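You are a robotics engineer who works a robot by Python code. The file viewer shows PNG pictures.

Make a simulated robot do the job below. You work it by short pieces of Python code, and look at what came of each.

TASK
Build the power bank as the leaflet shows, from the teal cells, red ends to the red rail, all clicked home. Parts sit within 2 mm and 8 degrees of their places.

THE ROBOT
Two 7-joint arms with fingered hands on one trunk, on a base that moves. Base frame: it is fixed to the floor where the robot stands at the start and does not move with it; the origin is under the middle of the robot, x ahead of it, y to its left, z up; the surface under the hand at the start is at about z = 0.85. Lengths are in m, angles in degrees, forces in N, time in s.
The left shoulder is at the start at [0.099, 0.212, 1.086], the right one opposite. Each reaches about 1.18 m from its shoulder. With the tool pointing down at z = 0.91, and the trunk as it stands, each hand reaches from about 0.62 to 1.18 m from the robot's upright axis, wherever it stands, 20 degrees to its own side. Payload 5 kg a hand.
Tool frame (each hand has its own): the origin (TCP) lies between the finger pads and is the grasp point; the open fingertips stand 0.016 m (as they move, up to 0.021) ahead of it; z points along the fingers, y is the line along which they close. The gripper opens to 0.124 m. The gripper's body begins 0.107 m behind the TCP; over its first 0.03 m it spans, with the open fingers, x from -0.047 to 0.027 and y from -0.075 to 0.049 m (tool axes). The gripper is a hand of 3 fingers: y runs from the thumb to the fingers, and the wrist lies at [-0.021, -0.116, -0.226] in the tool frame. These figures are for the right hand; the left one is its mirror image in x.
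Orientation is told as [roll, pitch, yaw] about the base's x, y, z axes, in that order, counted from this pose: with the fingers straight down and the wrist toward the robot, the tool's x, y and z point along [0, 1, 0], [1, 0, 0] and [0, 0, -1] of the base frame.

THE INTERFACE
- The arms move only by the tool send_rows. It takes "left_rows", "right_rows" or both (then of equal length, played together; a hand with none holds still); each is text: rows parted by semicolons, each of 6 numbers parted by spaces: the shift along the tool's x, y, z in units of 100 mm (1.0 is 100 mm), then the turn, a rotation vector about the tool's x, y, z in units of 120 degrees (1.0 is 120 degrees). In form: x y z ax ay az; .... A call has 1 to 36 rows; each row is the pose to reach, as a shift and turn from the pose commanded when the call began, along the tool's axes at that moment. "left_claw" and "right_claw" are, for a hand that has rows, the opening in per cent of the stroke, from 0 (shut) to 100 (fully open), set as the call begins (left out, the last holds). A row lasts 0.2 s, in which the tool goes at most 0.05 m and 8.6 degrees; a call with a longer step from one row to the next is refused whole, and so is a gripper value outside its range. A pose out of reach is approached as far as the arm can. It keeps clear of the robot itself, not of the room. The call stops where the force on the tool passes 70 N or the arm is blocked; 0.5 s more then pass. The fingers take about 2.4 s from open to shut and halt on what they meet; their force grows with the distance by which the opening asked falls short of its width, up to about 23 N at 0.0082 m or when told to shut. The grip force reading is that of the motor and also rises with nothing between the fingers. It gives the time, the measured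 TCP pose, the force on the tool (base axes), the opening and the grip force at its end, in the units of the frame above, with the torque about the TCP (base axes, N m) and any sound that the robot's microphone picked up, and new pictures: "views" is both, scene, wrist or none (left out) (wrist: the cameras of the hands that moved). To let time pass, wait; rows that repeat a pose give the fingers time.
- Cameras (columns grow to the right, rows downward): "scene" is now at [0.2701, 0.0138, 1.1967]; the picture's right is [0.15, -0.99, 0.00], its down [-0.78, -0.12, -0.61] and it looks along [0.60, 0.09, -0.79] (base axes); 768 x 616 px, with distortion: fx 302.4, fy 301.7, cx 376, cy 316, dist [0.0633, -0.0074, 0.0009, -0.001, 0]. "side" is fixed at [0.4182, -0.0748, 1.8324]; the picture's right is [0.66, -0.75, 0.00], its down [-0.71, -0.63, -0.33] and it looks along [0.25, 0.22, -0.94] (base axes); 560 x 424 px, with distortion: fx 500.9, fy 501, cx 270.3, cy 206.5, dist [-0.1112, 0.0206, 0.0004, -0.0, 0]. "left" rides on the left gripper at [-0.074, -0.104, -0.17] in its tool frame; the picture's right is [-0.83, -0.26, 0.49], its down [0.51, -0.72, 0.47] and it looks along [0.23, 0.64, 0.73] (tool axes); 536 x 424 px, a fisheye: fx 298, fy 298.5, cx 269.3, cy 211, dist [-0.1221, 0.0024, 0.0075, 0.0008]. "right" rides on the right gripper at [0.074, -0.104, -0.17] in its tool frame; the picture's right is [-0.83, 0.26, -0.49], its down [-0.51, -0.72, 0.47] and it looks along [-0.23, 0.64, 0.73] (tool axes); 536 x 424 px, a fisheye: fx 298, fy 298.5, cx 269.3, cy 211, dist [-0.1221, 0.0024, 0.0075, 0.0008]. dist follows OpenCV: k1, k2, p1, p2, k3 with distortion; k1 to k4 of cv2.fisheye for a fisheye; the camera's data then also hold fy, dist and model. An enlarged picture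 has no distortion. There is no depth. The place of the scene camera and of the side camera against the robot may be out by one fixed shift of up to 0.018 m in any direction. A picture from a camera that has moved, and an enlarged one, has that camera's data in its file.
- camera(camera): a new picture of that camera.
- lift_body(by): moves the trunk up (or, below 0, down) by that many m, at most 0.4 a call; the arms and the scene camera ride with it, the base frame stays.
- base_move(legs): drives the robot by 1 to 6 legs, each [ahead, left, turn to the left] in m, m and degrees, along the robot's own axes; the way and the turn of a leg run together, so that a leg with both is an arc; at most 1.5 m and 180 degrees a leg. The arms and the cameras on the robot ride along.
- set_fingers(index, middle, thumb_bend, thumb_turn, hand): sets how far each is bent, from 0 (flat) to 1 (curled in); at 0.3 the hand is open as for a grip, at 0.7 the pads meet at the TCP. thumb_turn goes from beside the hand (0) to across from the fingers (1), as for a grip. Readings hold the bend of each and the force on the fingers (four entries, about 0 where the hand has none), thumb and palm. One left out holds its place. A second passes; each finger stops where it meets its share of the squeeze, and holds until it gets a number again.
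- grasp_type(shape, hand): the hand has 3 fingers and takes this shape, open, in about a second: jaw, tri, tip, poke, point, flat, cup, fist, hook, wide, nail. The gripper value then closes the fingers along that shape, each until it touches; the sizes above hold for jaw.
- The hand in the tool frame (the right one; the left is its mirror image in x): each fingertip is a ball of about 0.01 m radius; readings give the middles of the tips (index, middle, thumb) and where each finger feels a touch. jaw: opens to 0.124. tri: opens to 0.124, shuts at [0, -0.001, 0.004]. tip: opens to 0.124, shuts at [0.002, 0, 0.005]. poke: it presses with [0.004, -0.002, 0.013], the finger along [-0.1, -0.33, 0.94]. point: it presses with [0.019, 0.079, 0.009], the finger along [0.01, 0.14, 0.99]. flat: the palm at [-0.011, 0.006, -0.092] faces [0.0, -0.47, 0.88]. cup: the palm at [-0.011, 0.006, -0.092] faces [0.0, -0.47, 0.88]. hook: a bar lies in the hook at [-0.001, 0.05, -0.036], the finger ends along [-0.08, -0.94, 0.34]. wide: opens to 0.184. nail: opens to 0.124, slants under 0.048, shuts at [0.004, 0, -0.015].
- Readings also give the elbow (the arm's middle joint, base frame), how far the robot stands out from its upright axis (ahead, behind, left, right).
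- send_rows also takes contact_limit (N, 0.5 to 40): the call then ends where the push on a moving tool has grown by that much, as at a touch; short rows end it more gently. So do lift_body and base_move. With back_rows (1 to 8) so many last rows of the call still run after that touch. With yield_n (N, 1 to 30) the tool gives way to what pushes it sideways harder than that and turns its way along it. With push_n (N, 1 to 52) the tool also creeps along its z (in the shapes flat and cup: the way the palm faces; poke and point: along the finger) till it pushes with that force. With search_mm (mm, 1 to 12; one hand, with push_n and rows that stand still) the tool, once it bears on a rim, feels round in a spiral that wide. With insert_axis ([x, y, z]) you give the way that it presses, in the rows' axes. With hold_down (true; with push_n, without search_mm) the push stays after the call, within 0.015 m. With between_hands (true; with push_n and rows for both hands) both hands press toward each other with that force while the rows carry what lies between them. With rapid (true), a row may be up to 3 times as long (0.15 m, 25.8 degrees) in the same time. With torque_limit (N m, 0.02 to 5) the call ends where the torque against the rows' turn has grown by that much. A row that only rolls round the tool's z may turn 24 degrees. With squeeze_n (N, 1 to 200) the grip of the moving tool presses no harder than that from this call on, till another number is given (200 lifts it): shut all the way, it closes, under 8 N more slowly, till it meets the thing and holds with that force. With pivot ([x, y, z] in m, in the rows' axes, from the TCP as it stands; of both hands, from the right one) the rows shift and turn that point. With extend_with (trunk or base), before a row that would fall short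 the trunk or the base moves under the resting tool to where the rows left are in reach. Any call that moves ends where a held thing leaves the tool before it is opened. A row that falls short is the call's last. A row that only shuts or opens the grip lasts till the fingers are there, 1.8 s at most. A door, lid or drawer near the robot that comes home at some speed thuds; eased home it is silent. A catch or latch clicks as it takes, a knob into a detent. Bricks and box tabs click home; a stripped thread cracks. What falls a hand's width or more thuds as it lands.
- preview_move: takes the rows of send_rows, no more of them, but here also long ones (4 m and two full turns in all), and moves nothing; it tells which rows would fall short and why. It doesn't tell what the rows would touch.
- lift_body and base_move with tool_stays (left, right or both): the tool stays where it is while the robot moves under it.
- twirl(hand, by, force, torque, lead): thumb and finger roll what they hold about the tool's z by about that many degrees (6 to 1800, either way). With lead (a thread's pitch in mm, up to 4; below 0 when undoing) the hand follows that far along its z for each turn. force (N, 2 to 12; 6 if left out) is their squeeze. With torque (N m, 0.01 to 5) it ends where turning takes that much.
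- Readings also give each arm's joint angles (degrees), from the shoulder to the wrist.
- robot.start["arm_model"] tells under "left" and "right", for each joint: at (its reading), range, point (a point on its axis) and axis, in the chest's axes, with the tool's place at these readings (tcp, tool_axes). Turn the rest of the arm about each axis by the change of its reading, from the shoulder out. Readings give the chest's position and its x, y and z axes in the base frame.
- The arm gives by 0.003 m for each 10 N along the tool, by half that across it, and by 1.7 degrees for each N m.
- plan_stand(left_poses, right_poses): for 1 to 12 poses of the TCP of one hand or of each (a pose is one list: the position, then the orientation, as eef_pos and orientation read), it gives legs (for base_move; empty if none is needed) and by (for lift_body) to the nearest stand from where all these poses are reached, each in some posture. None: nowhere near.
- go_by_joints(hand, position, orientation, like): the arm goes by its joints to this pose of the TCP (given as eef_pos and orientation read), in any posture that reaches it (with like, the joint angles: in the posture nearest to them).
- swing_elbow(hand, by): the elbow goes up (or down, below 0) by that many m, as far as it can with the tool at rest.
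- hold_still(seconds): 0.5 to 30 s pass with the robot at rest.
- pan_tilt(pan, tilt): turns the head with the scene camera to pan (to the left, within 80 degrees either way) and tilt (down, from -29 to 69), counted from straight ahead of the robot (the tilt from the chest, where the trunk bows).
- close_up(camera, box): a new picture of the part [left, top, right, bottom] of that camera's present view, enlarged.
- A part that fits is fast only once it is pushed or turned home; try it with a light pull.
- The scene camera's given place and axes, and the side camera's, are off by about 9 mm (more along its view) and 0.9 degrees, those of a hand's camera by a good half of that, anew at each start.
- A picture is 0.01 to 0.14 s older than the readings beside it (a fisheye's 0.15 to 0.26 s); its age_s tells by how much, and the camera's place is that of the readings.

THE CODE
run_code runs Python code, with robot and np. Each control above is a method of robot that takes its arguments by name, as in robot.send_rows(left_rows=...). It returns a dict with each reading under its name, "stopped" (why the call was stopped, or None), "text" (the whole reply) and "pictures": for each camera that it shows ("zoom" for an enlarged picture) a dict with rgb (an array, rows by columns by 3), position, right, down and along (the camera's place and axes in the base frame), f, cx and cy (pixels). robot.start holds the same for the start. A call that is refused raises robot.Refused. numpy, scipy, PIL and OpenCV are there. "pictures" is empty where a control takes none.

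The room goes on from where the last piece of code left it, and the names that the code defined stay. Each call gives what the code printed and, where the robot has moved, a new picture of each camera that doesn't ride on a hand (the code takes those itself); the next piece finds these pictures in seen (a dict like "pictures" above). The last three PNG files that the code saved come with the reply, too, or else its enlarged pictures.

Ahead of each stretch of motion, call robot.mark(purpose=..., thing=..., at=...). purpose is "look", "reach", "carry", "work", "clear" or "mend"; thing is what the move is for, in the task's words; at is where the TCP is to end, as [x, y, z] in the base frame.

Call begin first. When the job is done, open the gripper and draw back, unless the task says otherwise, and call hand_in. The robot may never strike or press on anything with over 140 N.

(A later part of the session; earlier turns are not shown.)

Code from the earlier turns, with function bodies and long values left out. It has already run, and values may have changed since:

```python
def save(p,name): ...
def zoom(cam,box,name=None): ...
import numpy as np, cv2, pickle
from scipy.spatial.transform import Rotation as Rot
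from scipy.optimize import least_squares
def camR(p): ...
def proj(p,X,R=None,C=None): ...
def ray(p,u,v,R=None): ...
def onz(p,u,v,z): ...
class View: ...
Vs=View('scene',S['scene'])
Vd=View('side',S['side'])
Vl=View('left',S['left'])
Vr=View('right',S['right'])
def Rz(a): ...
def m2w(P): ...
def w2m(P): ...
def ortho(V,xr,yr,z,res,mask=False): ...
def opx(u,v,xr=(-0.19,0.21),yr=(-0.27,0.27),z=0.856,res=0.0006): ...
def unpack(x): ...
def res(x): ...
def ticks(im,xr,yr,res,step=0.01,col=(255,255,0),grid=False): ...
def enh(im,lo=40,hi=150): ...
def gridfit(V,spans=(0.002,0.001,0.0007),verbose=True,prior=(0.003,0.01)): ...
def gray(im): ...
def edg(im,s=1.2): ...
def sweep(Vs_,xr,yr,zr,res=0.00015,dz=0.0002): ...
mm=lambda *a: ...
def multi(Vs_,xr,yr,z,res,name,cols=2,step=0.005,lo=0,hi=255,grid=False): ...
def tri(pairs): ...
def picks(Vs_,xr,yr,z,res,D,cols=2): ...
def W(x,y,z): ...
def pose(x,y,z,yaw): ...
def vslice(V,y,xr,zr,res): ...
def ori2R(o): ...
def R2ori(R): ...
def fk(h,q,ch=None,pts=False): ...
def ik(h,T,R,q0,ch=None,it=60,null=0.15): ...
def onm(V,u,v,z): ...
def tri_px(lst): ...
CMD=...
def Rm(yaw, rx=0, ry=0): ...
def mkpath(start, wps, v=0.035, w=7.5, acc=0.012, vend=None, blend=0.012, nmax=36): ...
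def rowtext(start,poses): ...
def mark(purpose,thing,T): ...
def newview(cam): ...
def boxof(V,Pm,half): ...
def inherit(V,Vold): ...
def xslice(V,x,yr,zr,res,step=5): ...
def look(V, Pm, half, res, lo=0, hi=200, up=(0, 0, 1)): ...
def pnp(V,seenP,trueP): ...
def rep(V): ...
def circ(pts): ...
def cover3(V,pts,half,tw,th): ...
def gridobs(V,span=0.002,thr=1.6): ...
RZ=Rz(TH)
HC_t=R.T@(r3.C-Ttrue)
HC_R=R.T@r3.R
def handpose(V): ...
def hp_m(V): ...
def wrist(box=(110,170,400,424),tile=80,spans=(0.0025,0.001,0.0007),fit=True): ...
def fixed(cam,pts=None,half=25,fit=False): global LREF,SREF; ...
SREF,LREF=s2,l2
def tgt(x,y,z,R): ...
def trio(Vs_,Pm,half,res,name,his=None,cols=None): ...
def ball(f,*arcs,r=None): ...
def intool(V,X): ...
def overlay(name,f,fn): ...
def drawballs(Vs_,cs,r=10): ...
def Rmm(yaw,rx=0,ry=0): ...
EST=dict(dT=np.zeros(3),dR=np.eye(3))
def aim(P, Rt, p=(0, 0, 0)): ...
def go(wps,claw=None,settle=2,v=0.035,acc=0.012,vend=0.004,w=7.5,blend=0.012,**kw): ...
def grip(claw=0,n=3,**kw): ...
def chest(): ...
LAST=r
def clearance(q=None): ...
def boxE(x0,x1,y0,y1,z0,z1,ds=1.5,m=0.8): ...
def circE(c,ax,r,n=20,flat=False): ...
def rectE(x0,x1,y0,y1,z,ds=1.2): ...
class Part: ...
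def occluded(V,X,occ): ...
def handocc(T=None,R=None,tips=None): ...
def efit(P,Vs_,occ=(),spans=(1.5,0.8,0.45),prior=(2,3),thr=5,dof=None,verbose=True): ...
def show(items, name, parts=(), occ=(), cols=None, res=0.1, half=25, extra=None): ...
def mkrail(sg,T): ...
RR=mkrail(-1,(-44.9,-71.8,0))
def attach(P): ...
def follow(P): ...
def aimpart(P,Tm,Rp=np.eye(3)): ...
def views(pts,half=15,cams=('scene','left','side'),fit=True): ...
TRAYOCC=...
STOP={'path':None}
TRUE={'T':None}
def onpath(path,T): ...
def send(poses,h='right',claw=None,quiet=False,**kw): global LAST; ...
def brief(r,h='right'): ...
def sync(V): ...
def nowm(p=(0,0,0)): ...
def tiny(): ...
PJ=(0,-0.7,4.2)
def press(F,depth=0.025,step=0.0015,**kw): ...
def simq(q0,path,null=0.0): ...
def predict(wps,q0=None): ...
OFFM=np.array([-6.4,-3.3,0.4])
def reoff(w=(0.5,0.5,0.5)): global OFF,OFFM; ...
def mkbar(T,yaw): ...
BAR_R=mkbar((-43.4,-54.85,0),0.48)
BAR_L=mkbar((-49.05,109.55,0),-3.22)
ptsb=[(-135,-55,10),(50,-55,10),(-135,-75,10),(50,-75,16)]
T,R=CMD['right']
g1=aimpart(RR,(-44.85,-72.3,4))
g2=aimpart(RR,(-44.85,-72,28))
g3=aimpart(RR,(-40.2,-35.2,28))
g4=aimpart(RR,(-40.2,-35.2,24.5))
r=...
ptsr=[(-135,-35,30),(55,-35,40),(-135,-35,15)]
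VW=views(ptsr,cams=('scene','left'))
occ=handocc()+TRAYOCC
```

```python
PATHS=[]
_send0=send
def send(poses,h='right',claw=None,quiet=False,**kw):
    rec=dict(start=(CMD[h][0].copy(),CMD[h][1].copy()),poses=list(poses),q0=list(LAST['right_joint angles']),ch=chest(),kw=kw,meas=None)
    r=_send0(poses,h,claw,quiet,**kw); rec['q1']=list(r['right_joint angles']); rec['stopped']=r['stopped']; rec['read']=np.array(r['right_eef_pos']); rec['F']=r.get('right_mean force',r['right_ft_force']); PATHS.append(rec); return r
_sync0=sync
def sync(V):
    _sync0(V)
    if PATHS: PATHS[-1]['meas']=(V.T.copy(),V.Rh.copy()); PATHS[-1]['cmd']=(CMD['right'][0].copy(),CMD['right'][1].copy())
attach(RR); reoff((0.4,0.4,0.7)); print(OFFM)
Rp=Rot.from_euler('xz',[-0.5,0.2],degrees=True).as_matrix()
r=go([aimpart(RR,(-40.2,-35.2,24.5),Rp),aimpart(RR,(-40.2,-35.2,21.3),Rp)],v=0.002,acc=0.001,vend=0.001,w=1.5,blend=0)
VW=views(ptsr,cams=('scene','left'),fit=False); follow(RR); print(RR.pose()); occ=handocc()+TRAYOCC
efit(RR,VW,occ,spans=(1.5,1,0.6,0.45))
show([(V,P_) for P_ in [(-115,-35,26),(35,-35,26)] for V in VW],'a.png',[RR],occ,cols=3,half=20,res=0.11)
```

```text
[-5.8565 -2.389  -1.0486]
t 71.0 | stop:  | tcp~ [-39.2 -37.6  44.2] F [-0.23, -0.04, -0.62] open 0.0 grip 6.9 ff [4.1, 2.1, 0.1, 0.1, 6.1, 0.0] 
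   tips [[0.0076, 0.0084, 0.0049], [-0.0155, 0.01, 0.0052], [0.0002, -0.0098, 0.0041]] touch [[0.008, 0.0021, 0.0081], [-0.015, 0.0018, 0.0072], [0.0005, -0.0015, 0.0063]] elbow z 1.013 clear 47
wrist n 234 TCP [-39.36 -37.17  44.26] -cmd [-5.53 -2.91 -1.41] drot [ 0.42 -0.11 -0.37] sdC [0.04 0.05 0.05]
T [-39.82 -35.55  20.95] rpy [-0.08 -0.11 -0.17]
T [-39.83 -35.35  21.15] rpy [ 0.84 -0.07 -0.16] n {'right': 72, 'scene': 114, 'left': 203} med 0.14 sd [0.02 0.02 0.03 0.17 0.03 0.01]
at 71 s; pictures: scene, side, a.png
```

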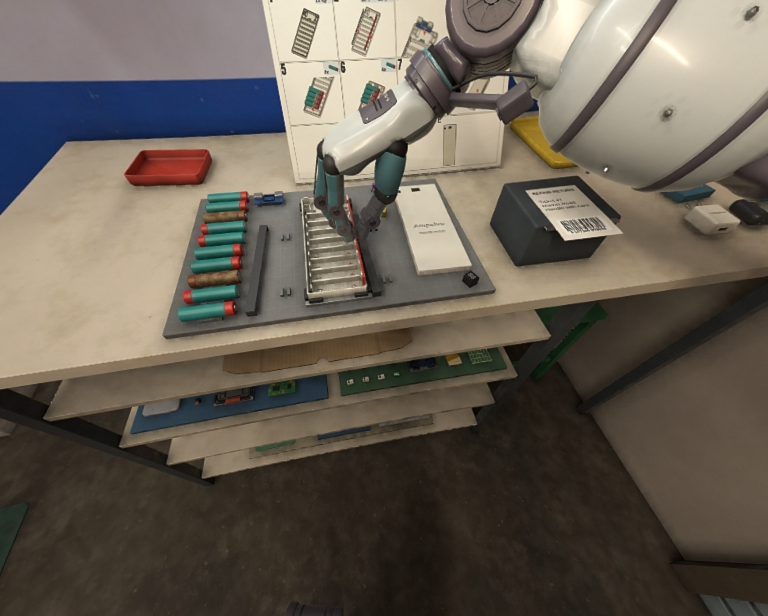

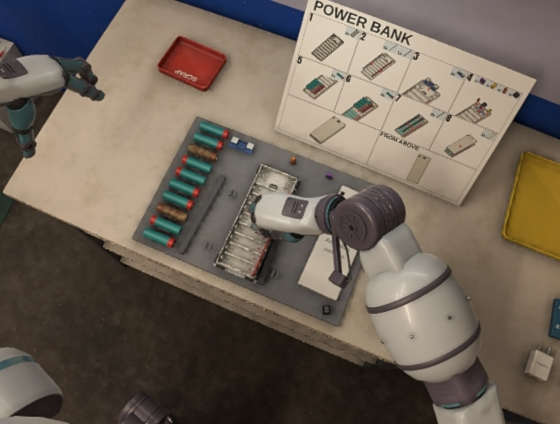

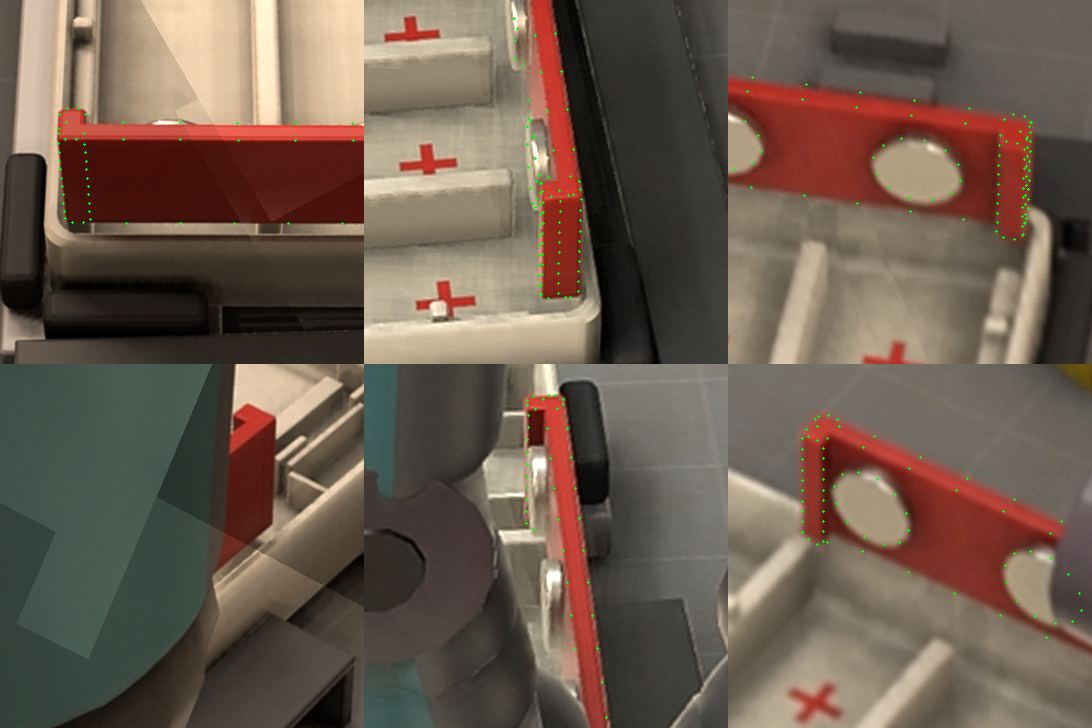

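```python
attach(RR); reoff((1,1,1))
Rp=Rot.from_euler('xz',[0.6,-0.05],degrees=True).as_matrix()
r=go([aimpart(RR,(-40.15,-35.2,19),Rp),aimpart(RR,(-40.15,-35.2,7.6),Rp)],v=0.002,acc=0.001,vend=0.001,w=1.5,blend=0,contact_limit=4)
VW=views(ptsr,cams=('scene','left'),fit=False); follow(RR); print(RR.pose()); occ=handocc()+TRAYOCC
efit(RR,VW,occ,spans=(1.5,1,0.6,0.45))
show([(V,P_) for P_ in [(-115,-35,22),(35,-35,22)] for V in VW],'a.png',[RR],occ,cols=3,half=20,res=0.11)
```

```text
t 73.2 | stop:  | tcp~ [-40.6 -37.5  32.8] F [0.42, -0.23, 0.29] open 0.0 grip 4.6 ff [2.6, 1.5, 0.1, 0.0, 4.4, 0.0] 
   tips [[0.0076, 0.0084, 0.0049], [-0.0155, 0.01, 0.0052], [0.0002, -0.0098, 0.0041]] touch [[0.0085, 0.0013, 0.0076], [-0.015, 0.002, 0.008], [0.0001, -0.0023, 0.0082]] elbow z 1.006 clear 39
wrist n 224 TCP [-39.62 -37.62  31.69] -cmd [-5.51 -3.6  -0.44] drot [ 0.22 -0.08 -0.12] sdC [0.04 0.05 0.05]
T [-40.09 -35.8    8.57] rpy [ 0.82 -0.07 -0.17]
T [-40.   -36.3    8.31] rpy [-1.08 -0.06 -0.1 ] n {'right': 41, 'scene': 77, 'left': 170} med 0.12 sd [0.03 0.02 0.03 0.18 0.03 0.02]
at 73 s; pictures: scene, side, a.png
```

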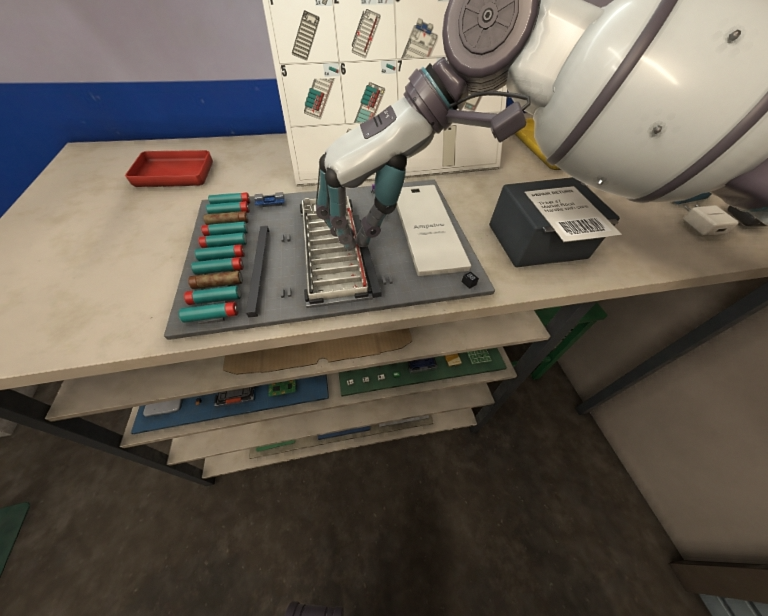

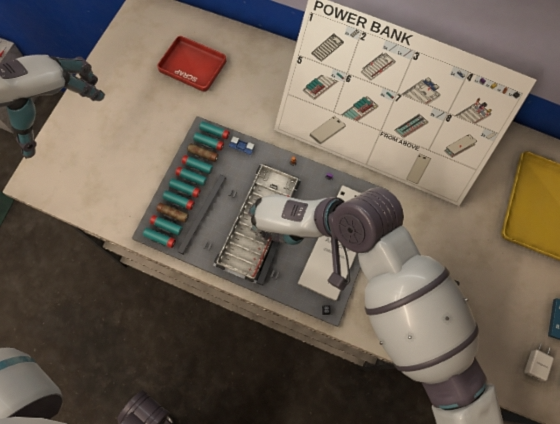

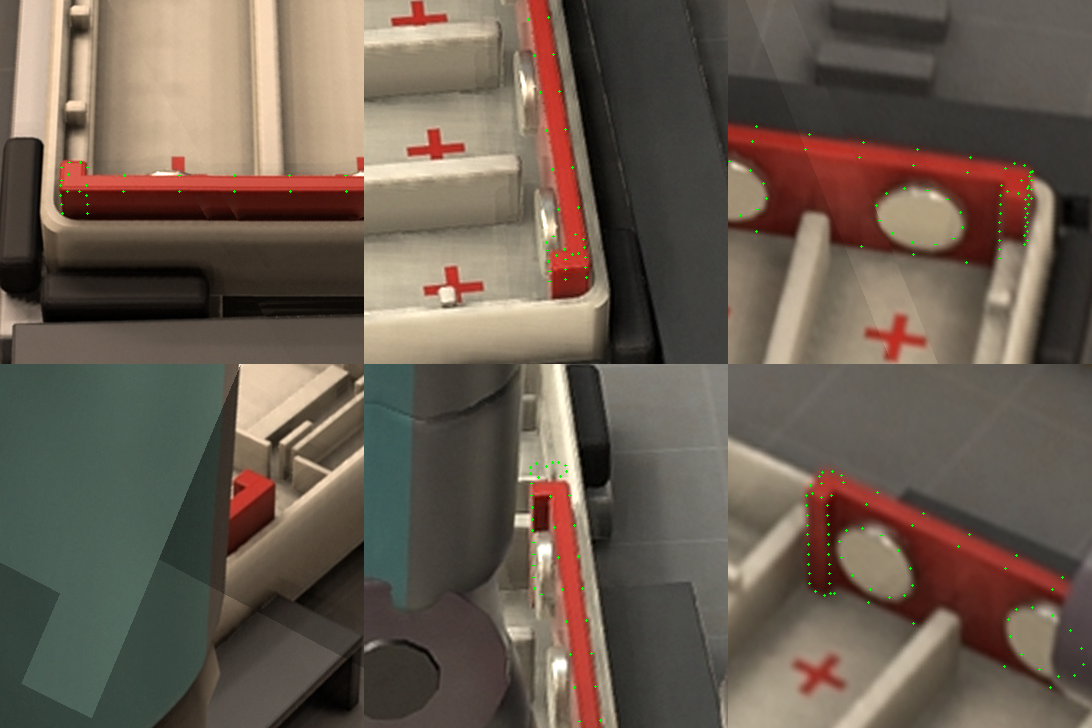

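```python
mark('work','red rail',CMD['right'][0])
T,R=CMD['right']; T=T+RZ@np.array([0,0.0005,0])
r=send([(T+[0,0,-0.0015*k],R) for k in range(1,12)],contact_limit=14)
mark('clear','red rail',CMD['right'][0]+[0,0,0.02])
r=grip(7,2)
VW=views(ptsr,cams=('scene','left'),fit=True); occ=handocc()+TRAYOCC
RR.T=np.array([-40,-35.6,7.9]); RR.R=np.eye(3); efit(RR,VW,occ,spans=(1.5,1,0.6,0.45))
show([(V,P_) for P_ in [(-115,-35,22),(35,-35,22)] for V in VW],'a.png',[RR],occ,cols=3,half=20,res=0.11)
```

```text
t 75.3 | stop: stopped in row 8 (right hand): the force on the tool changed by as much as was asked; the commanded pose now lies on the row's line, as far along as t | tcp~ [-38.6 -36.3  31.1] F [0.2, -0.4, 2.5] open 0.0001 grip 7.0 ff [3.9, 2.3, 0.0, 0.0, 7.6, 0.1] 
   tips [[0.0076, 0.0084, 0.0049], [-0.0155, 0.01, 0.0052], [0.0001, -0.0106, 0.0028]] touch [[0.0081, 0.0018, 0.0053], [-0.0151, 0.0023, 0.0069], [0.0002, -0.0024, 0.0066]] elbow z 1.0061 clear 36
t 77.0 | stop:  | tcp~ [-38.4 -36.7  29. ] F [-0.03, -0.32, 2.13] open 0.0097 grip 0.0 ff [0.0, 0.0, 0.1, 0.0, 2.1, 0.1] 
   tips [[0.0086, 0.0137, 0.0049], [-0.0154, 0.0145, 0.0057], [0.0006, -0.0146, 0.0029]] touch [None, None, [0.0064, -0.0187, 0.0158]] elbow z 1.004 clear 36
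wrist n 207 TCP [-39.28 -36.56  29.19] -cmd [-5.17 -2.54 -2.94] drot [ 0.27 -0.35 -0.15] sdC [0.05 0.05 0.05]
scene moved [-0.78  0.03  2.34] [ 0.002 -0.008  0.009] n 376
left moved [-0.13  0.09  0.11] [-0.011  0.    -0.001] n 404
T [-39.85 -35.67   7.98] rpy [-1.16  0.   -0.03] n {'right': 44, 'scene': 94, 'left': 179} med 0.09 sd [0.03 0.02 0.03 0.27 0.03 0.01]
at 77 s; pictures: scene, side, a.png
```

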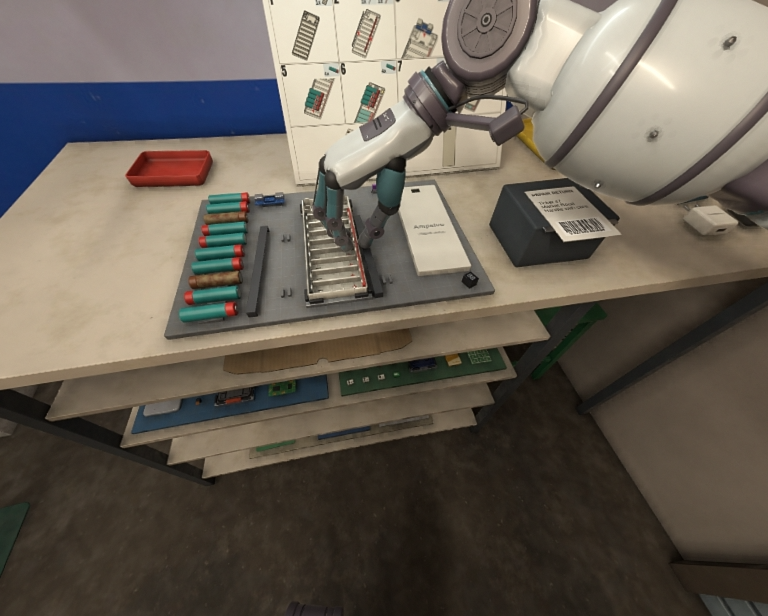

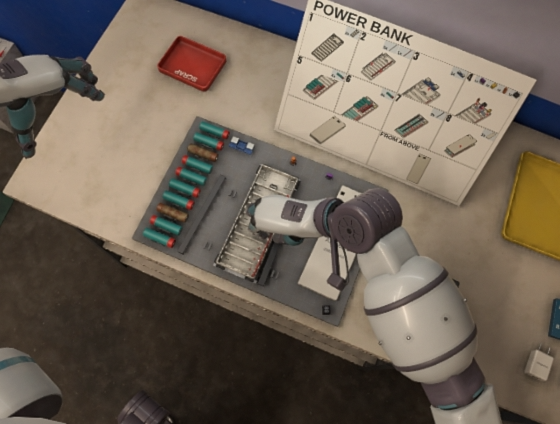

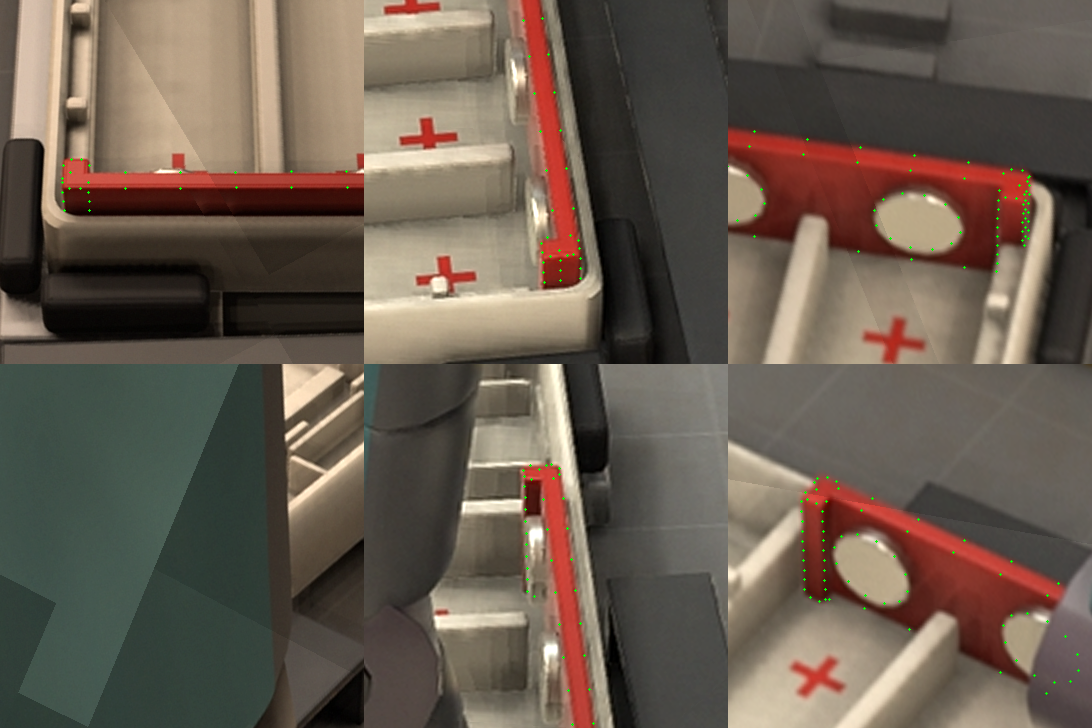

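```python
def mkboard(T):
    bx=[(-11,11,-25,25,0,1.6),(-1.75,10.3,11.05,24.1,1.6,8.55),(-1.75,10.3,-24.05,-11.05,1.6,8.55),(-8.3,-7.2,-8.2,8.2,1.6,4.5),(7.2,8.3,-8.2,8.2,1.6,4.5)]
    return Part(bx,T=T)
BD=mkboard((118.12,97.6,6.65)); efit(BD,[Vs,Vd,Vl,Vr])
PN=(4.6,1.0,-3.6)
OFFM=np.array([-5.9,-2.9,-2.9]); OFF=RZ@OFFM/1000
g=aim((122.4,80.05,24),Rmm(0),PN)
T,R=CMD['right']
mark('clear','red rail',T+[0,0,0.04])
r=go([(T+[0,0,0.04],R)],settle=0,v=0.02,acc=0.008,vend=0.008)
mark('reach','circuit board',g[0])
r=robot.grasp_type(shape='nail',hand='right'); LAST=r
predict([aim((122.4,80.05,55),Rmm(0),PN),g])
r=go([aim((122.4,80.05,50),Rmm(0),PN),g],claw=9,vend=0.003,blend=0.012)
def wrist(box=(110,150,420,424),tile=80,spans=(0.003,0.001,0.0007),fit=True,prior=(0.002,0.01)):
    V=newview('right'); T,R=CMD['right']; V.R=R@HC_R; V.C=T+OFF+R@HC_t; V.cover(box,tile,tile)
    if fit:
        gridfit(V,spans=spans,verbose=False,prior=prior); Th,Rh=handpose(V); V.T=Th; V.Rh=Rh
        dr=np.degrees(Rot.from_matrix(RZ.T@Rh@R.T@RZ).as_rotvec())
        print('wrist n',V.ng,'TCP',(w2m(Th)*1000).round(2),'-cmd',(RZ.T@(Th-T)*1000).round(2),'drot',dr.round(2),'sdC',(np.sqrt(np.diag(V.cov))[:3]*1000).round(2))
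    return V
ptsd=[(105,70,0),(135,125,30),(135,70,40),(105,125,0)]
VW=views(ptsd,cams=('scene','left','side')); print(nowm(PN)[0])
f=trio(VW,(122,85,22),(35,30),0.1,'a.png',cols=2)
```

```text
T [118.13  97.66   6.79] rpy [-0.16  0.31 -0.03] n {'scene': 280, 'side': 284, 'left': 271, 'right': 231} med 0.14 sd [0.02 0.01 0.02 0.07 0.1  0.06]
t 78.2 | stop:  | tcp~ [-39.4 -37.6  70.5] F [0.2, -0.7, 0.3] open 0.0085 grip 0.1 ff [0.0, 0.0, 0.0, 0.0, 0.1, 0.1] 
   tips [[0.0086, 0.0137, 0.0049], [-0.0154, 0.0145, 0.0057], [0.0, -0.0152, 0.004]] touch None elbow z 1.0215 clear 65
pred q [128.   7. -90.  92.  58. -77.  71.] elbow z 1.108 min clear 72 min margin 30 err 0.0000
t 83.6 | stop:  | tcp~ [122.3  77.   20. ] F [-0.01, -0.1, 0.41] open 0.0118 grip 0.1 ff [0.0, 0.0, 0.1, 0.0, 0.1, 0.1] 
   tips [[0.0041, 0.0166, -0.015], [-0.0134, -0.0053, -0.0573], [0.0032, -0.0171, -0.0165]] touch None elbow z 1.0988 clear 115
wrist n 179 TCP [121.77  78.25  19.57] -cmd [-5.53 -0.1  -3.73] drot [ 0.18 -0.06 -0.14] sdC [0.08 0.05 0.06]
scene moved [ 0.65  0.06 -1.91] [-0.006  0.005 -0.011] n 432
left moved [ 0.23 -0.05 -0.1 ] [ 0.003  0.006 -0.   ] n 395
[122.7728  82.8324  23.1834]
at 84 s; pictures: scene, side, a.png
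```

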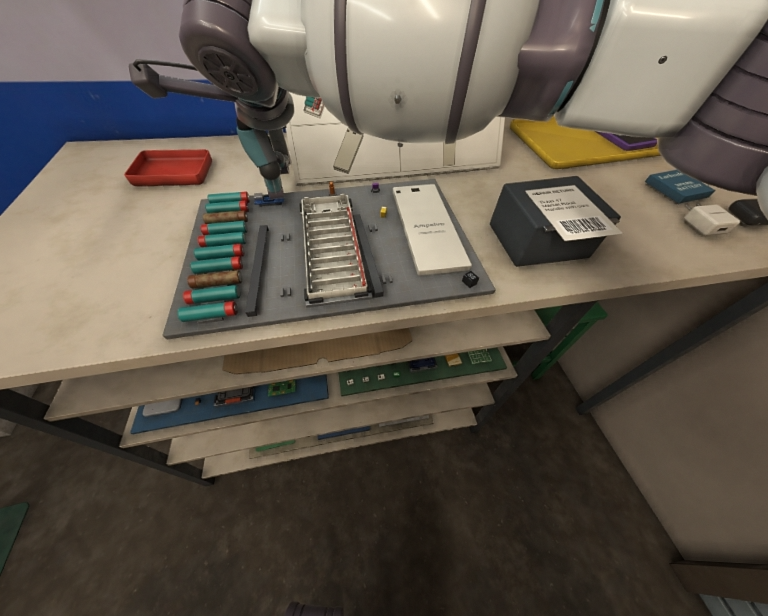

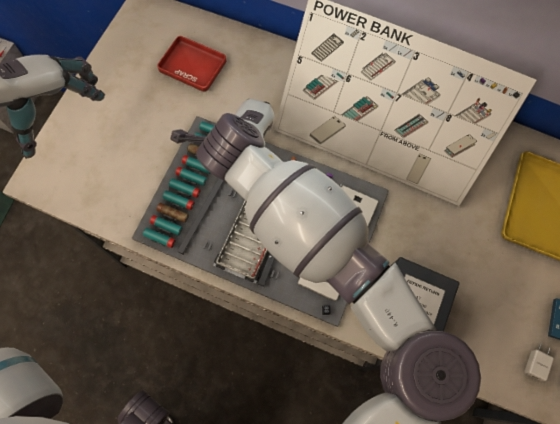

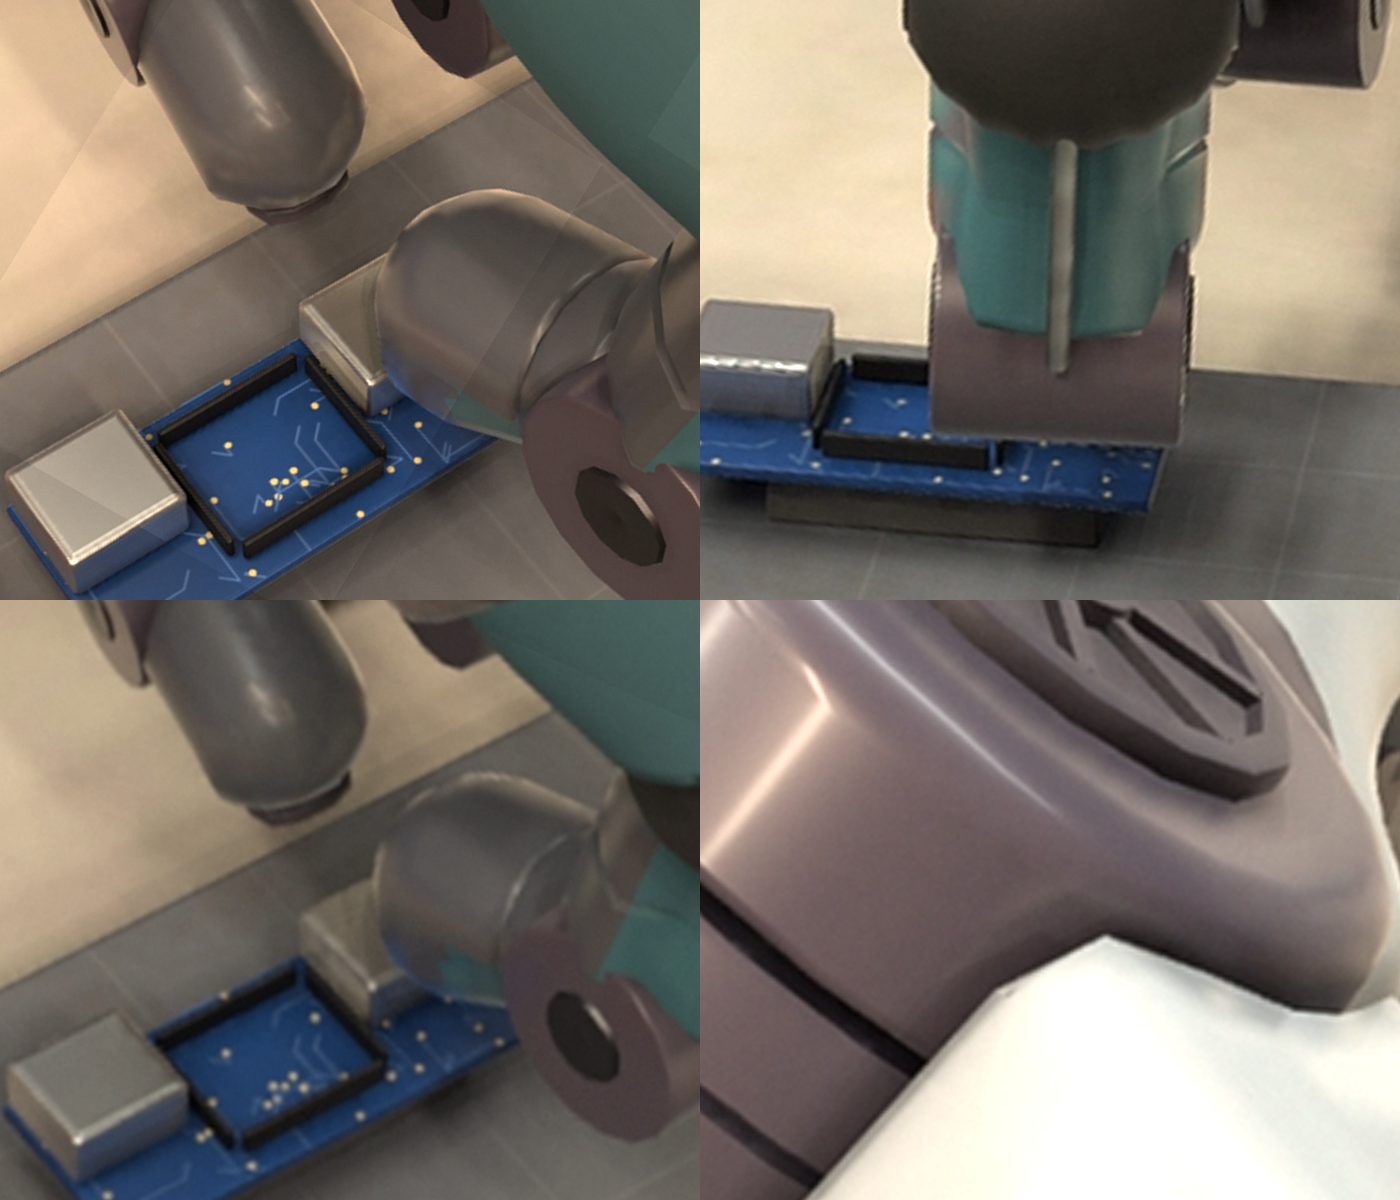

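```python
DT=np.array([1.3,-1.0,0])/1000
def offat(R): return RZ@OFFM/1000+R@DT
def aim(P,Rt,p=(0,0,0)):
    Rw=RZ@Rt; return (W(*P)-Rw@np.array(p)/1000-offat(Rw),EST['dR'].T@Rw)
def reoff(w=(0.5,0.5,0.5)):
    global OFFM
    m=RZ.T@(TRUE['T']-CMD['right'][0]-TRUE['R']@DT)*1000; OFFM=OFFM+(m-OFFM)*np.array(w)
def nowm(p=(0,0,0)):
    T,R=(TRUE['T'],TRUE['R']) if TRUE['T'] is not None else (CMD['right'][0]+offat(CMD['right'][1]),EST['dR']@CMD['right'][1])
    return w2m(T+R@np.array(p)/1000)*1000,RZ.T@R
def sync(V):
    TRUE['T']=V.T.copy(); TRUE['R']=V.Rh.copy()
    if STOP['path']: CMD['right']=onpath(STOP['path'],V.T-offat(CMD['right'][1]))
    if PATHS: PATHS[-1]['meas']=(V.T.copy(),V.Rh.copy()); PATHS[-1]['cmd']=(CMD['right'][0].copy(),CMD['right'][1].copy())
def wrist(box=(110,150,420,424),tile=80,spans=(0.003,0.001,0.0007),prior=(0.002,0.01)):
    V=newview('right'); T,R=CMD['right']; V.R=R@HC_R; V.C=T+offat(R)+R@HC_t; V.cover(box,tile,tile)
    gridfit(V,spans=spans,verbose=False,prior=prior); Th,Rh=handpose(V); V.T=Th; V.Rh=Rh
    dr=np.degrees(Rot.from_matrix(RZ.T@Rh@R.T@RZ).as_rotvec())
    print('wrist n',V.ng,'TCP',(w2m(Th)*1000).round(2),'err',(RZ.T@(Th-T-offat(R))*1000).round(2),'drot',dr.round(2),'sdC',(np.sqrt(np.diag(V.cov))[:3]*1000).round(2))
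    return V
def fixed(cam,pts=None,half=25,fit=False):
    global SREF,LREF
    ref=SREF if cam=='scene' else LREF if cam=='left' else Vd
    V=newview(cam); V.R=ref.R.copy(); V.C=ref.C.copy(); tw,th={'scene':(128,102),'left':(70,70),'side':(93,70)}[cam]
    if fit:
        V.cover({'scene':[160,160,500,345],'left':[330,90,520,290],'side':[128,105,400,332]}[cam],tw,th); gridfit(V,verbose=False,spans=(0.003,0.001,0.0007))
        mv=np.linalg.norm(V.C-ref.C)*1000
        if mv>3 or V.ng<150: print(cam,'moved',((V.C-ref.C)*1000).round(2),np.degrees(Rot.from_matrix(V.R@ref.R.T).as_rotvec()).round(3),'n',V.ng)
        if cam=='scene': SREF=V
        if cam=='left': LREF=V
    if pts is not None: cover3(V,pts,half,tw,th)
    return V
OFFM=np.array([-4.75,-1.85,-3.3]); reoff((0.6,0.6,0.8)); print(OFFM)
print('index nail',f((312,216),(310,819)),intool(VW[0],f((312,216),(310,819))[0]))
r=go([aim((122.4,80.05,19),Rmm(0),PN),aim((122.4,80.05,11.3),Rmm(0),PN)],v=0.003,acc=0.002,vend=0.001,blend=0.001,contact_limit=3)
VW=views(ptsd,cams=('left',),fit=False); print(nowm(PN)[0])
f=trio(VW,(122,85,15),(30,25),0.1,'a.png',cols=2)
```

```text
[-4.6229 -1.5838 -3.6481]
index nail (array([131.2378,  83.3182,  24.736 ]), np.float64(0.13155609831730294)) [ 5.1116  9.4653 -5.1425]
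t 85.4 | stop:  | tcp~ [121.6  72.3  10. ] F [-0.23, -0.04, 0.05] open 0.0118 grip 0.1 ff [0.0, 0.0, 0.0, 0.0, 0.0, 0.1] 
   tips [[0.0041, 0.0166, -0.015], [-0.0134, -0.0053, -0.0573], [0.0032, -0.0171, -0.0165]] touch None elbow z 1.0921 clear 108
wrist n 161 TCP [121.34  74.63   8.69] err [-0.06 -0.82  0.99] drot [ 0.17 -0.13 -0.15] sdC [0.07 0.05 0.06]
[122.3432  79.2147  12.3084]
at 85 s; pictures: scene, side, a.png
```

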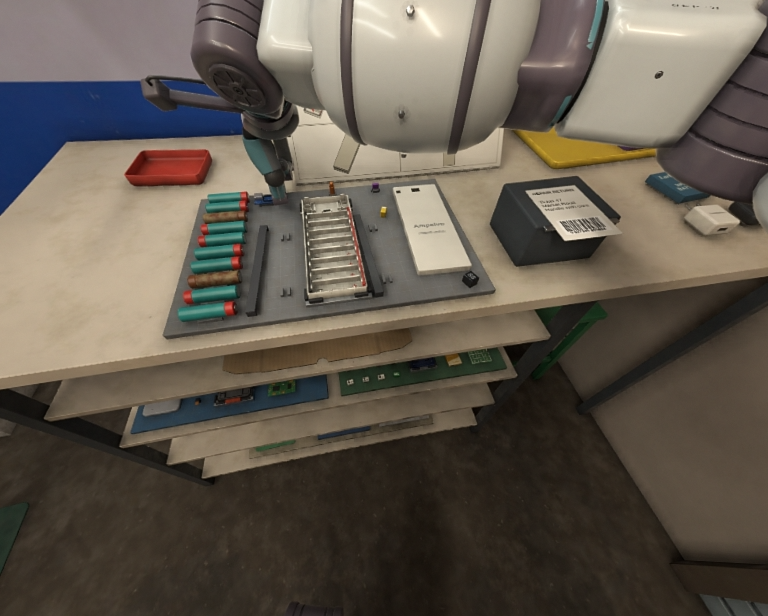

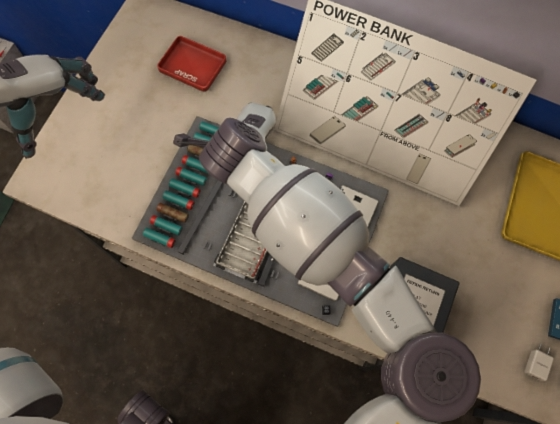

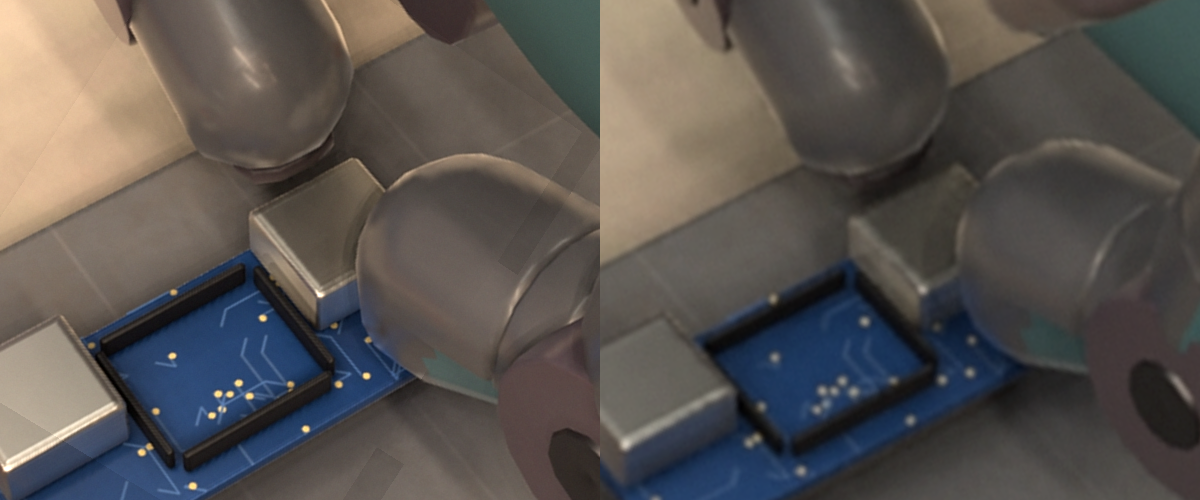

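```python
reoff((0.5,0.5,0.8))
r=go([aim((122.4,80.2,11.0),Rmm(0),PN)],v=0.001,acc=0.001,vend=0.001,settle=0,quiet=True)
r=grip(0,3,squeeze_n=6)
VW=views(ptsd,cams=('left','scene'),fit=False); print(nowm(PN)[0]); occ=handocc()
efit(BD,VW[:2],occ)
for t in LAST['right_touch']:
    if t: print(nowm(np.array(t)*1000)[0])
show([(V,(120,88,15)) for V in VW[:2]],'a.png',[BD],occ,half=(32,25))
```

```text
t 87.4 | stop:  | tcp~ [122.   73.5   7.3] F [-0.01, -0.16, 0.18] open 0.0065 grip 6.1 ff [5.2, 0.1, 0.0, 0.0, 5.1, 0.0] 
   tips [[0.0056, 0.0131, -0.0141], [-0.013, -0.0051, -0.0675], [0.0029, -0.0145, -0.0171]] touch [[0.0005, 0.0058, -0.0053], None, [-0.0023, -0.0074, -0.0065]] elbow z 1.0893 clear 108
wrist n 160 TCP [121.48  75.69   7.57] err [0.08 0.09 0.17] drot [ 0.17 -0.12 -0.15] sdC [0.07 0.05 0.06]
[122.4826  80.2721  11.1811]
T [117.38  97.34   7.  ] rpy [-1.23  6.38  2.21] n {'right': 189, 'left': 141} med 0.18 sd [0.09 0.05 0.16 0.15 0.27 0.14]
[127.2685  76.1546  12.8787]
[114.059   73.3852  14.0436]
at 87 s; pictures: scene, side, a.png
```

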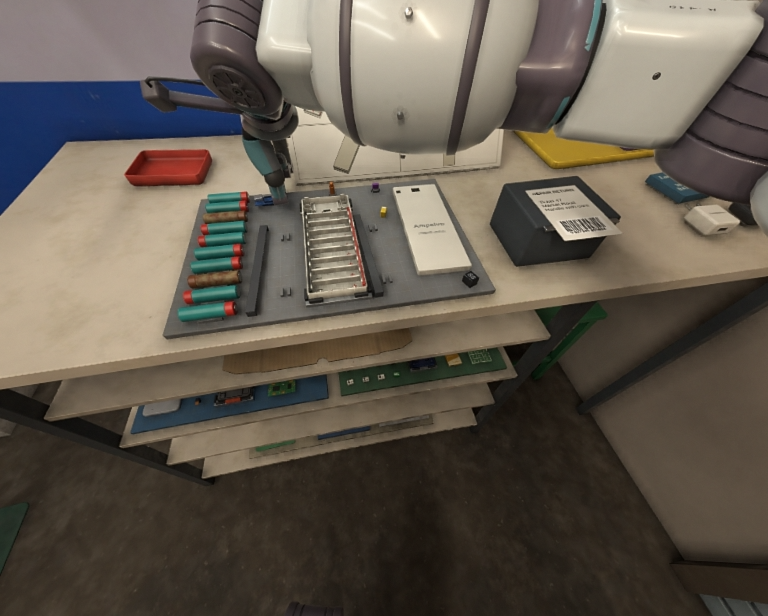

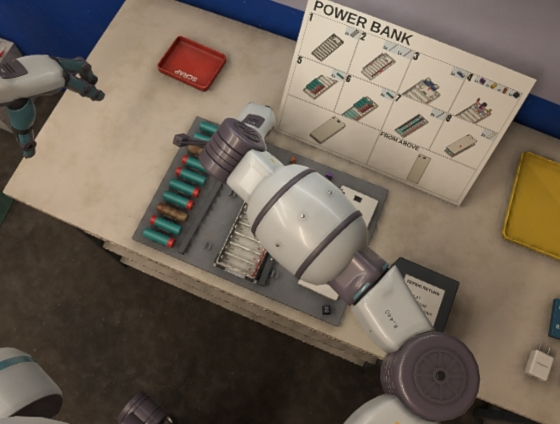

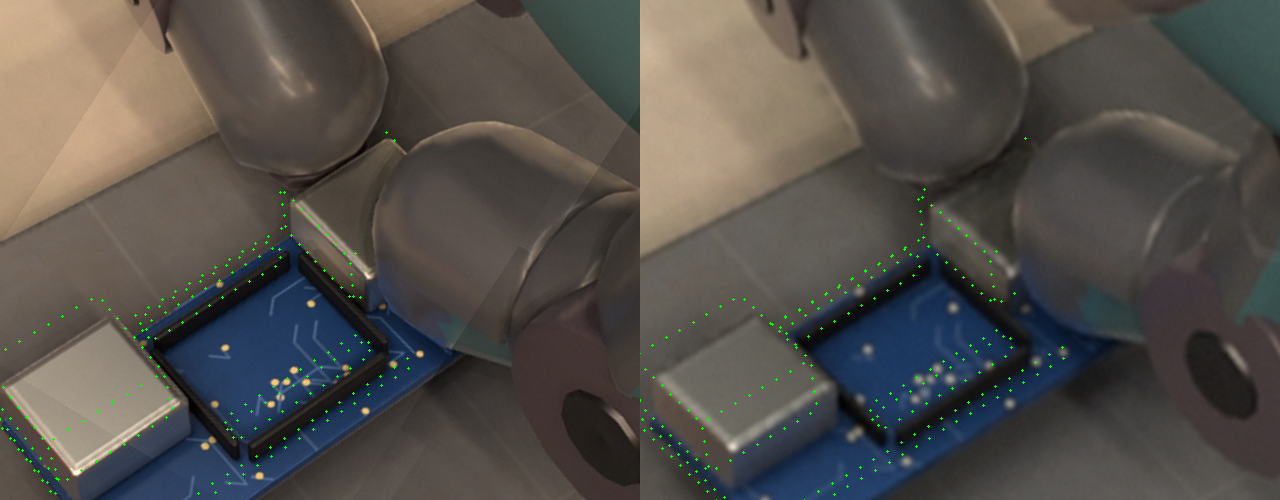

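```python
from scipy import ndimage as ndi
from scipy.spatial import cKDTree
def dots(V,c,z,half=(20,34),res=0.06):
    xr=(c[0]-half[0],c[0]+half[0]); yr=(c[1]-half[1],c[1]+half[1])
    im=ortho(V,mm(*xr),mm(*yr),z/1000,res/1000).astype(np.float32)
    r_=im[...,0]; d=cv2.GaussianBlur(r_,(0,0),0.25/res)-cv2.GaussianBlur(r_,(0,0),0.7/res)
    med=cv2.medianBlur(im.astype(np.uint8),41).astype(float); blue=(med[...,2]>med[...,0]*1.3+4)
    pk=(d==ndi.maximum_filter(d,9))&(d>14)&blue; out=[]
    for v,u in zip(*np.where(pk)):
        if min(u,v)<9 or v>d.shape[0]-10 or u>d.shape[1]-10: continue
        w=np.clip(d[v-6:v+7,u-6:u+7]-d[v,u]*0.6,0,None); vv,uu=ndi.center_of_mass(w)
        out.append((xr[1]-(v-6+vv)*res,yr[1]-(u-6+uu)*res,z))
    return np.array(out).reshape(-1,3)
D0=[dots(V,(118,97.6),8.3) for V in (Vd,Vl,Vr,Vs)]; print([len(d) for d in D0])
allp=np.vstack(D0); tr=cKDTree(allp); DOT=[]; used=set()
for i,p in enumerate(allp):
    if i in used: continue
    nb=tr.query_ball_point(p,0.45); used|=set(nb)
    if len(nb)>=2: DOT.append(allp[nb].mean(0))
DOT=np.array(DOT)-[118.13,97.62,6.7]; print(len(DOT))
def dotfit(P,Vs_,search=3,yaws=range(-14,15,2),pitches=(0,),rolls=(0,)):
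    c=P.pt((0,0,1.6)); OBS=[(w2m(V.C)*1000,dots(V,c,c[2])) for V in Vs_]; OBS=[o for o in OBS if len(o[1])>2]
    trees=[cKDTree(d[:,:2]) for C,d in OBS]
    def onplane(X,C): return (C+(X-C)*((c[2]-C[2])/(X[:,2]-C[2]))[:,None])[:,:2]
    best=(-1,)
    for a in yaws:
      for b in pitches:
       for ro in rolls:
        R=Rot.from_euler('xyz',[ro,b,a],degrees=True).as_matrix()@P.R; X=P.T+DOT@R.T; q=onplane(X,OBS[0][0])
        off=(OBS[0][1][:,None,:2]-q[None]).reshape(-1,2); off=off[np.linalg.norm(off,axis=1)<search*2]
        for o in off:
            sc=np.exp(-(trees[0].query(q+o)[0]/0.5)**2).sum()
            if sc>best[0]: best=(sc,R,P.T+np.r_[o,0])
    P.R,P.T=best[1],best[2]
    for gate in (1.2,0.8,0.5,0.35):
        M=[]
        for (C,d),t in zip(OBS,trees):
            dist,j=t.query(onplane(P.pt(DOT),C)); k=dist<gate; M.append((C,DOT[k],d[j[k],:2]))
        def up(x): return P.T+x[:3],Rot.from_rotvec(np.radians(x[3:])).as_matrix()@P.R
        def fr(x):
            T,R=up(x); return np.concatenate([(onplane(T+p@R.T,C)-o).ravel()/0.08 for C,p,o in M]+[x[:3]/3,x[3:]/8])
        s=least_squares(fr,np.zeros(6),loss='soft_l1'); P.T,P.R=up(s.x)
    print('dots',P.pose(),[len(m[1]) for m in M],'med %.3f'%(np.median(abs(s.fun[:-6]))*0.08),'sd',np.sqrt(np.diag(np.linalg.inv(s.jac.T@s.jac))).round(2))
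BD.T=np.array([117,97.6,6.7]); BD.R=np.eye(3); dotfit(BD,VW,pitches=(-8,0,8))
efit(BD,VW,occ,spans=(0.6,0.45))
show([(V,(120,95,12)) for V in VW],'a.png',[BD],occ,half=(30,22),extra=BD.pt(DOT))
```

```text
[28, 26, 21, 27]
31
dots T [115.    97.03   7.23] rpy [-0.37  0.07  4.83] [23, 23, 12] med 0.055 sd [0.03 0.02 0.03 0.12 0.2  0.1 ]
T [115.42  97.04   6.94] rpy [-0.96  0.12  5.01] n {'right': 242, 'left': 227, 'scene': 117} med 0.14 sd [0.03 0.02 0.04 0.14 0.15 0.09]
at 87 s; pictures: a.png
```

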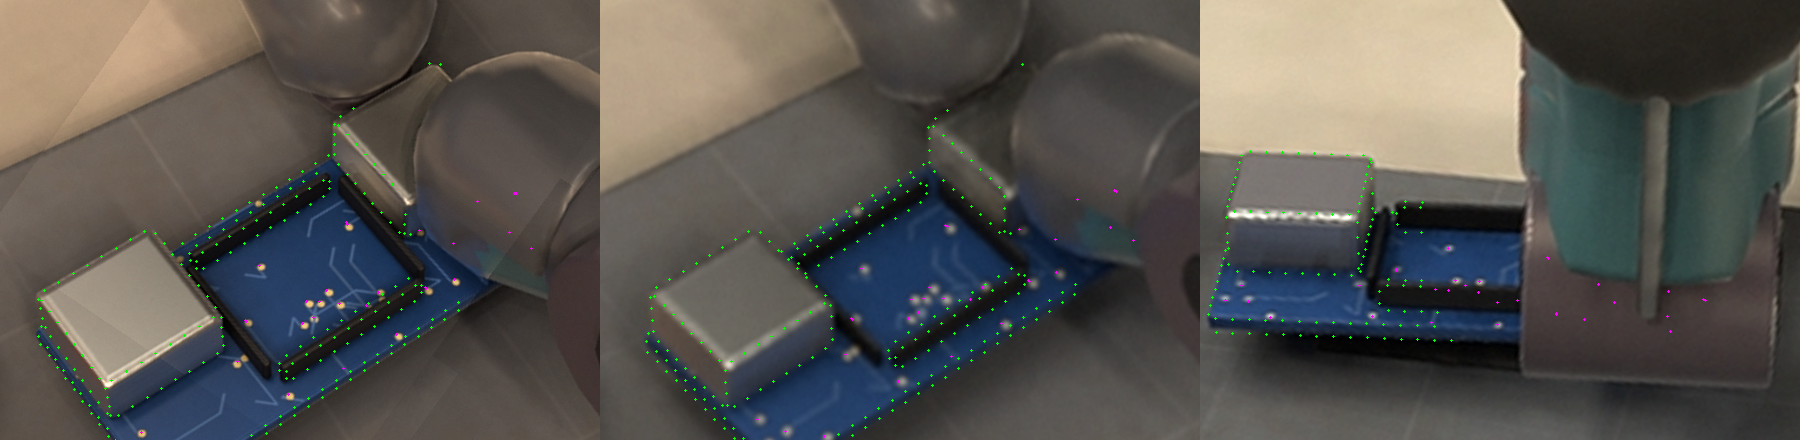

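```python
BD.T=np.array([115.2,97.03,7.0]); BD.R=Rot.from_euler('xyz',[-0.5,0.1,4.9],degrees=True).as_matrix(); attach(BD); reoff((0.5,0.5,0.5))
g1=aimpart(BD,(115.2,97,33),BD.R); g2=aimpart(BD,(76.1,0.2,33)); g3=aimpart(BD,(76.1,0.2,21.5))
mark('carry','circuit board',aimpart(BD,(76.1,0.2,13))[0])
r=go([g1,g2,g3],v=0.016,acc=0.004,vend=0.002,blend=0.006)
ptsd=[(62,-30,10),(92,30,35),(92,-30,35),(62,30,10)]
VW=views(ptsd,cams=('left','scene')); follow(BD); print(BD.pose()); occ=handocc()+TRAYOCC
dotfit(BD,VW,yaws=range(-6,7,2),pitches=(-6,0,6),rolls=(-6,0,6))
show([(V,(76,0,22)) for V in VW],'a.png',[BD],occ,half=(32,25),extra=BD.pt(DOT),res=0.11)
```

```text
t 90.8 | stop:  | tcp~ [ 80.2 -23.2  21.6] F [0.23, 0.17, -0.42] open 0.0065 grip 5.8 ff [5.6, 0.0, 0.0, 0.1, 5.5, 0.1] 
   tips [[0.0056, 0.0131, -0.0141], [-0.0133, -0.0028, -0.0715], [0.003, -0.0153, -0.0161]] touch [[-0.0003, 0.0067, -0.0055], None, [-0.0007, -0.0069, -0.0065]] elbow z 1.1008 clear 94
wrist n 152 TCP [ 79.52 -21.39  20.82] err [-1.01  0.22 -1.06] drot [ 0.09  0.13 -0.05] sdC [0.11 0.08 0.07]
T [75.1   0.42 20.48] rpy [ 0.09  0.13 -0.05]
dots T [77.35  1.39 20.24] rpy [-0.66 -0.56 -5.46] [22, 22, 15] med 0.049 sd [0.03 0.02 0.03 0.1  0.18 0.1 ]
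at 91 s; pictures: scene, side, a.png
```

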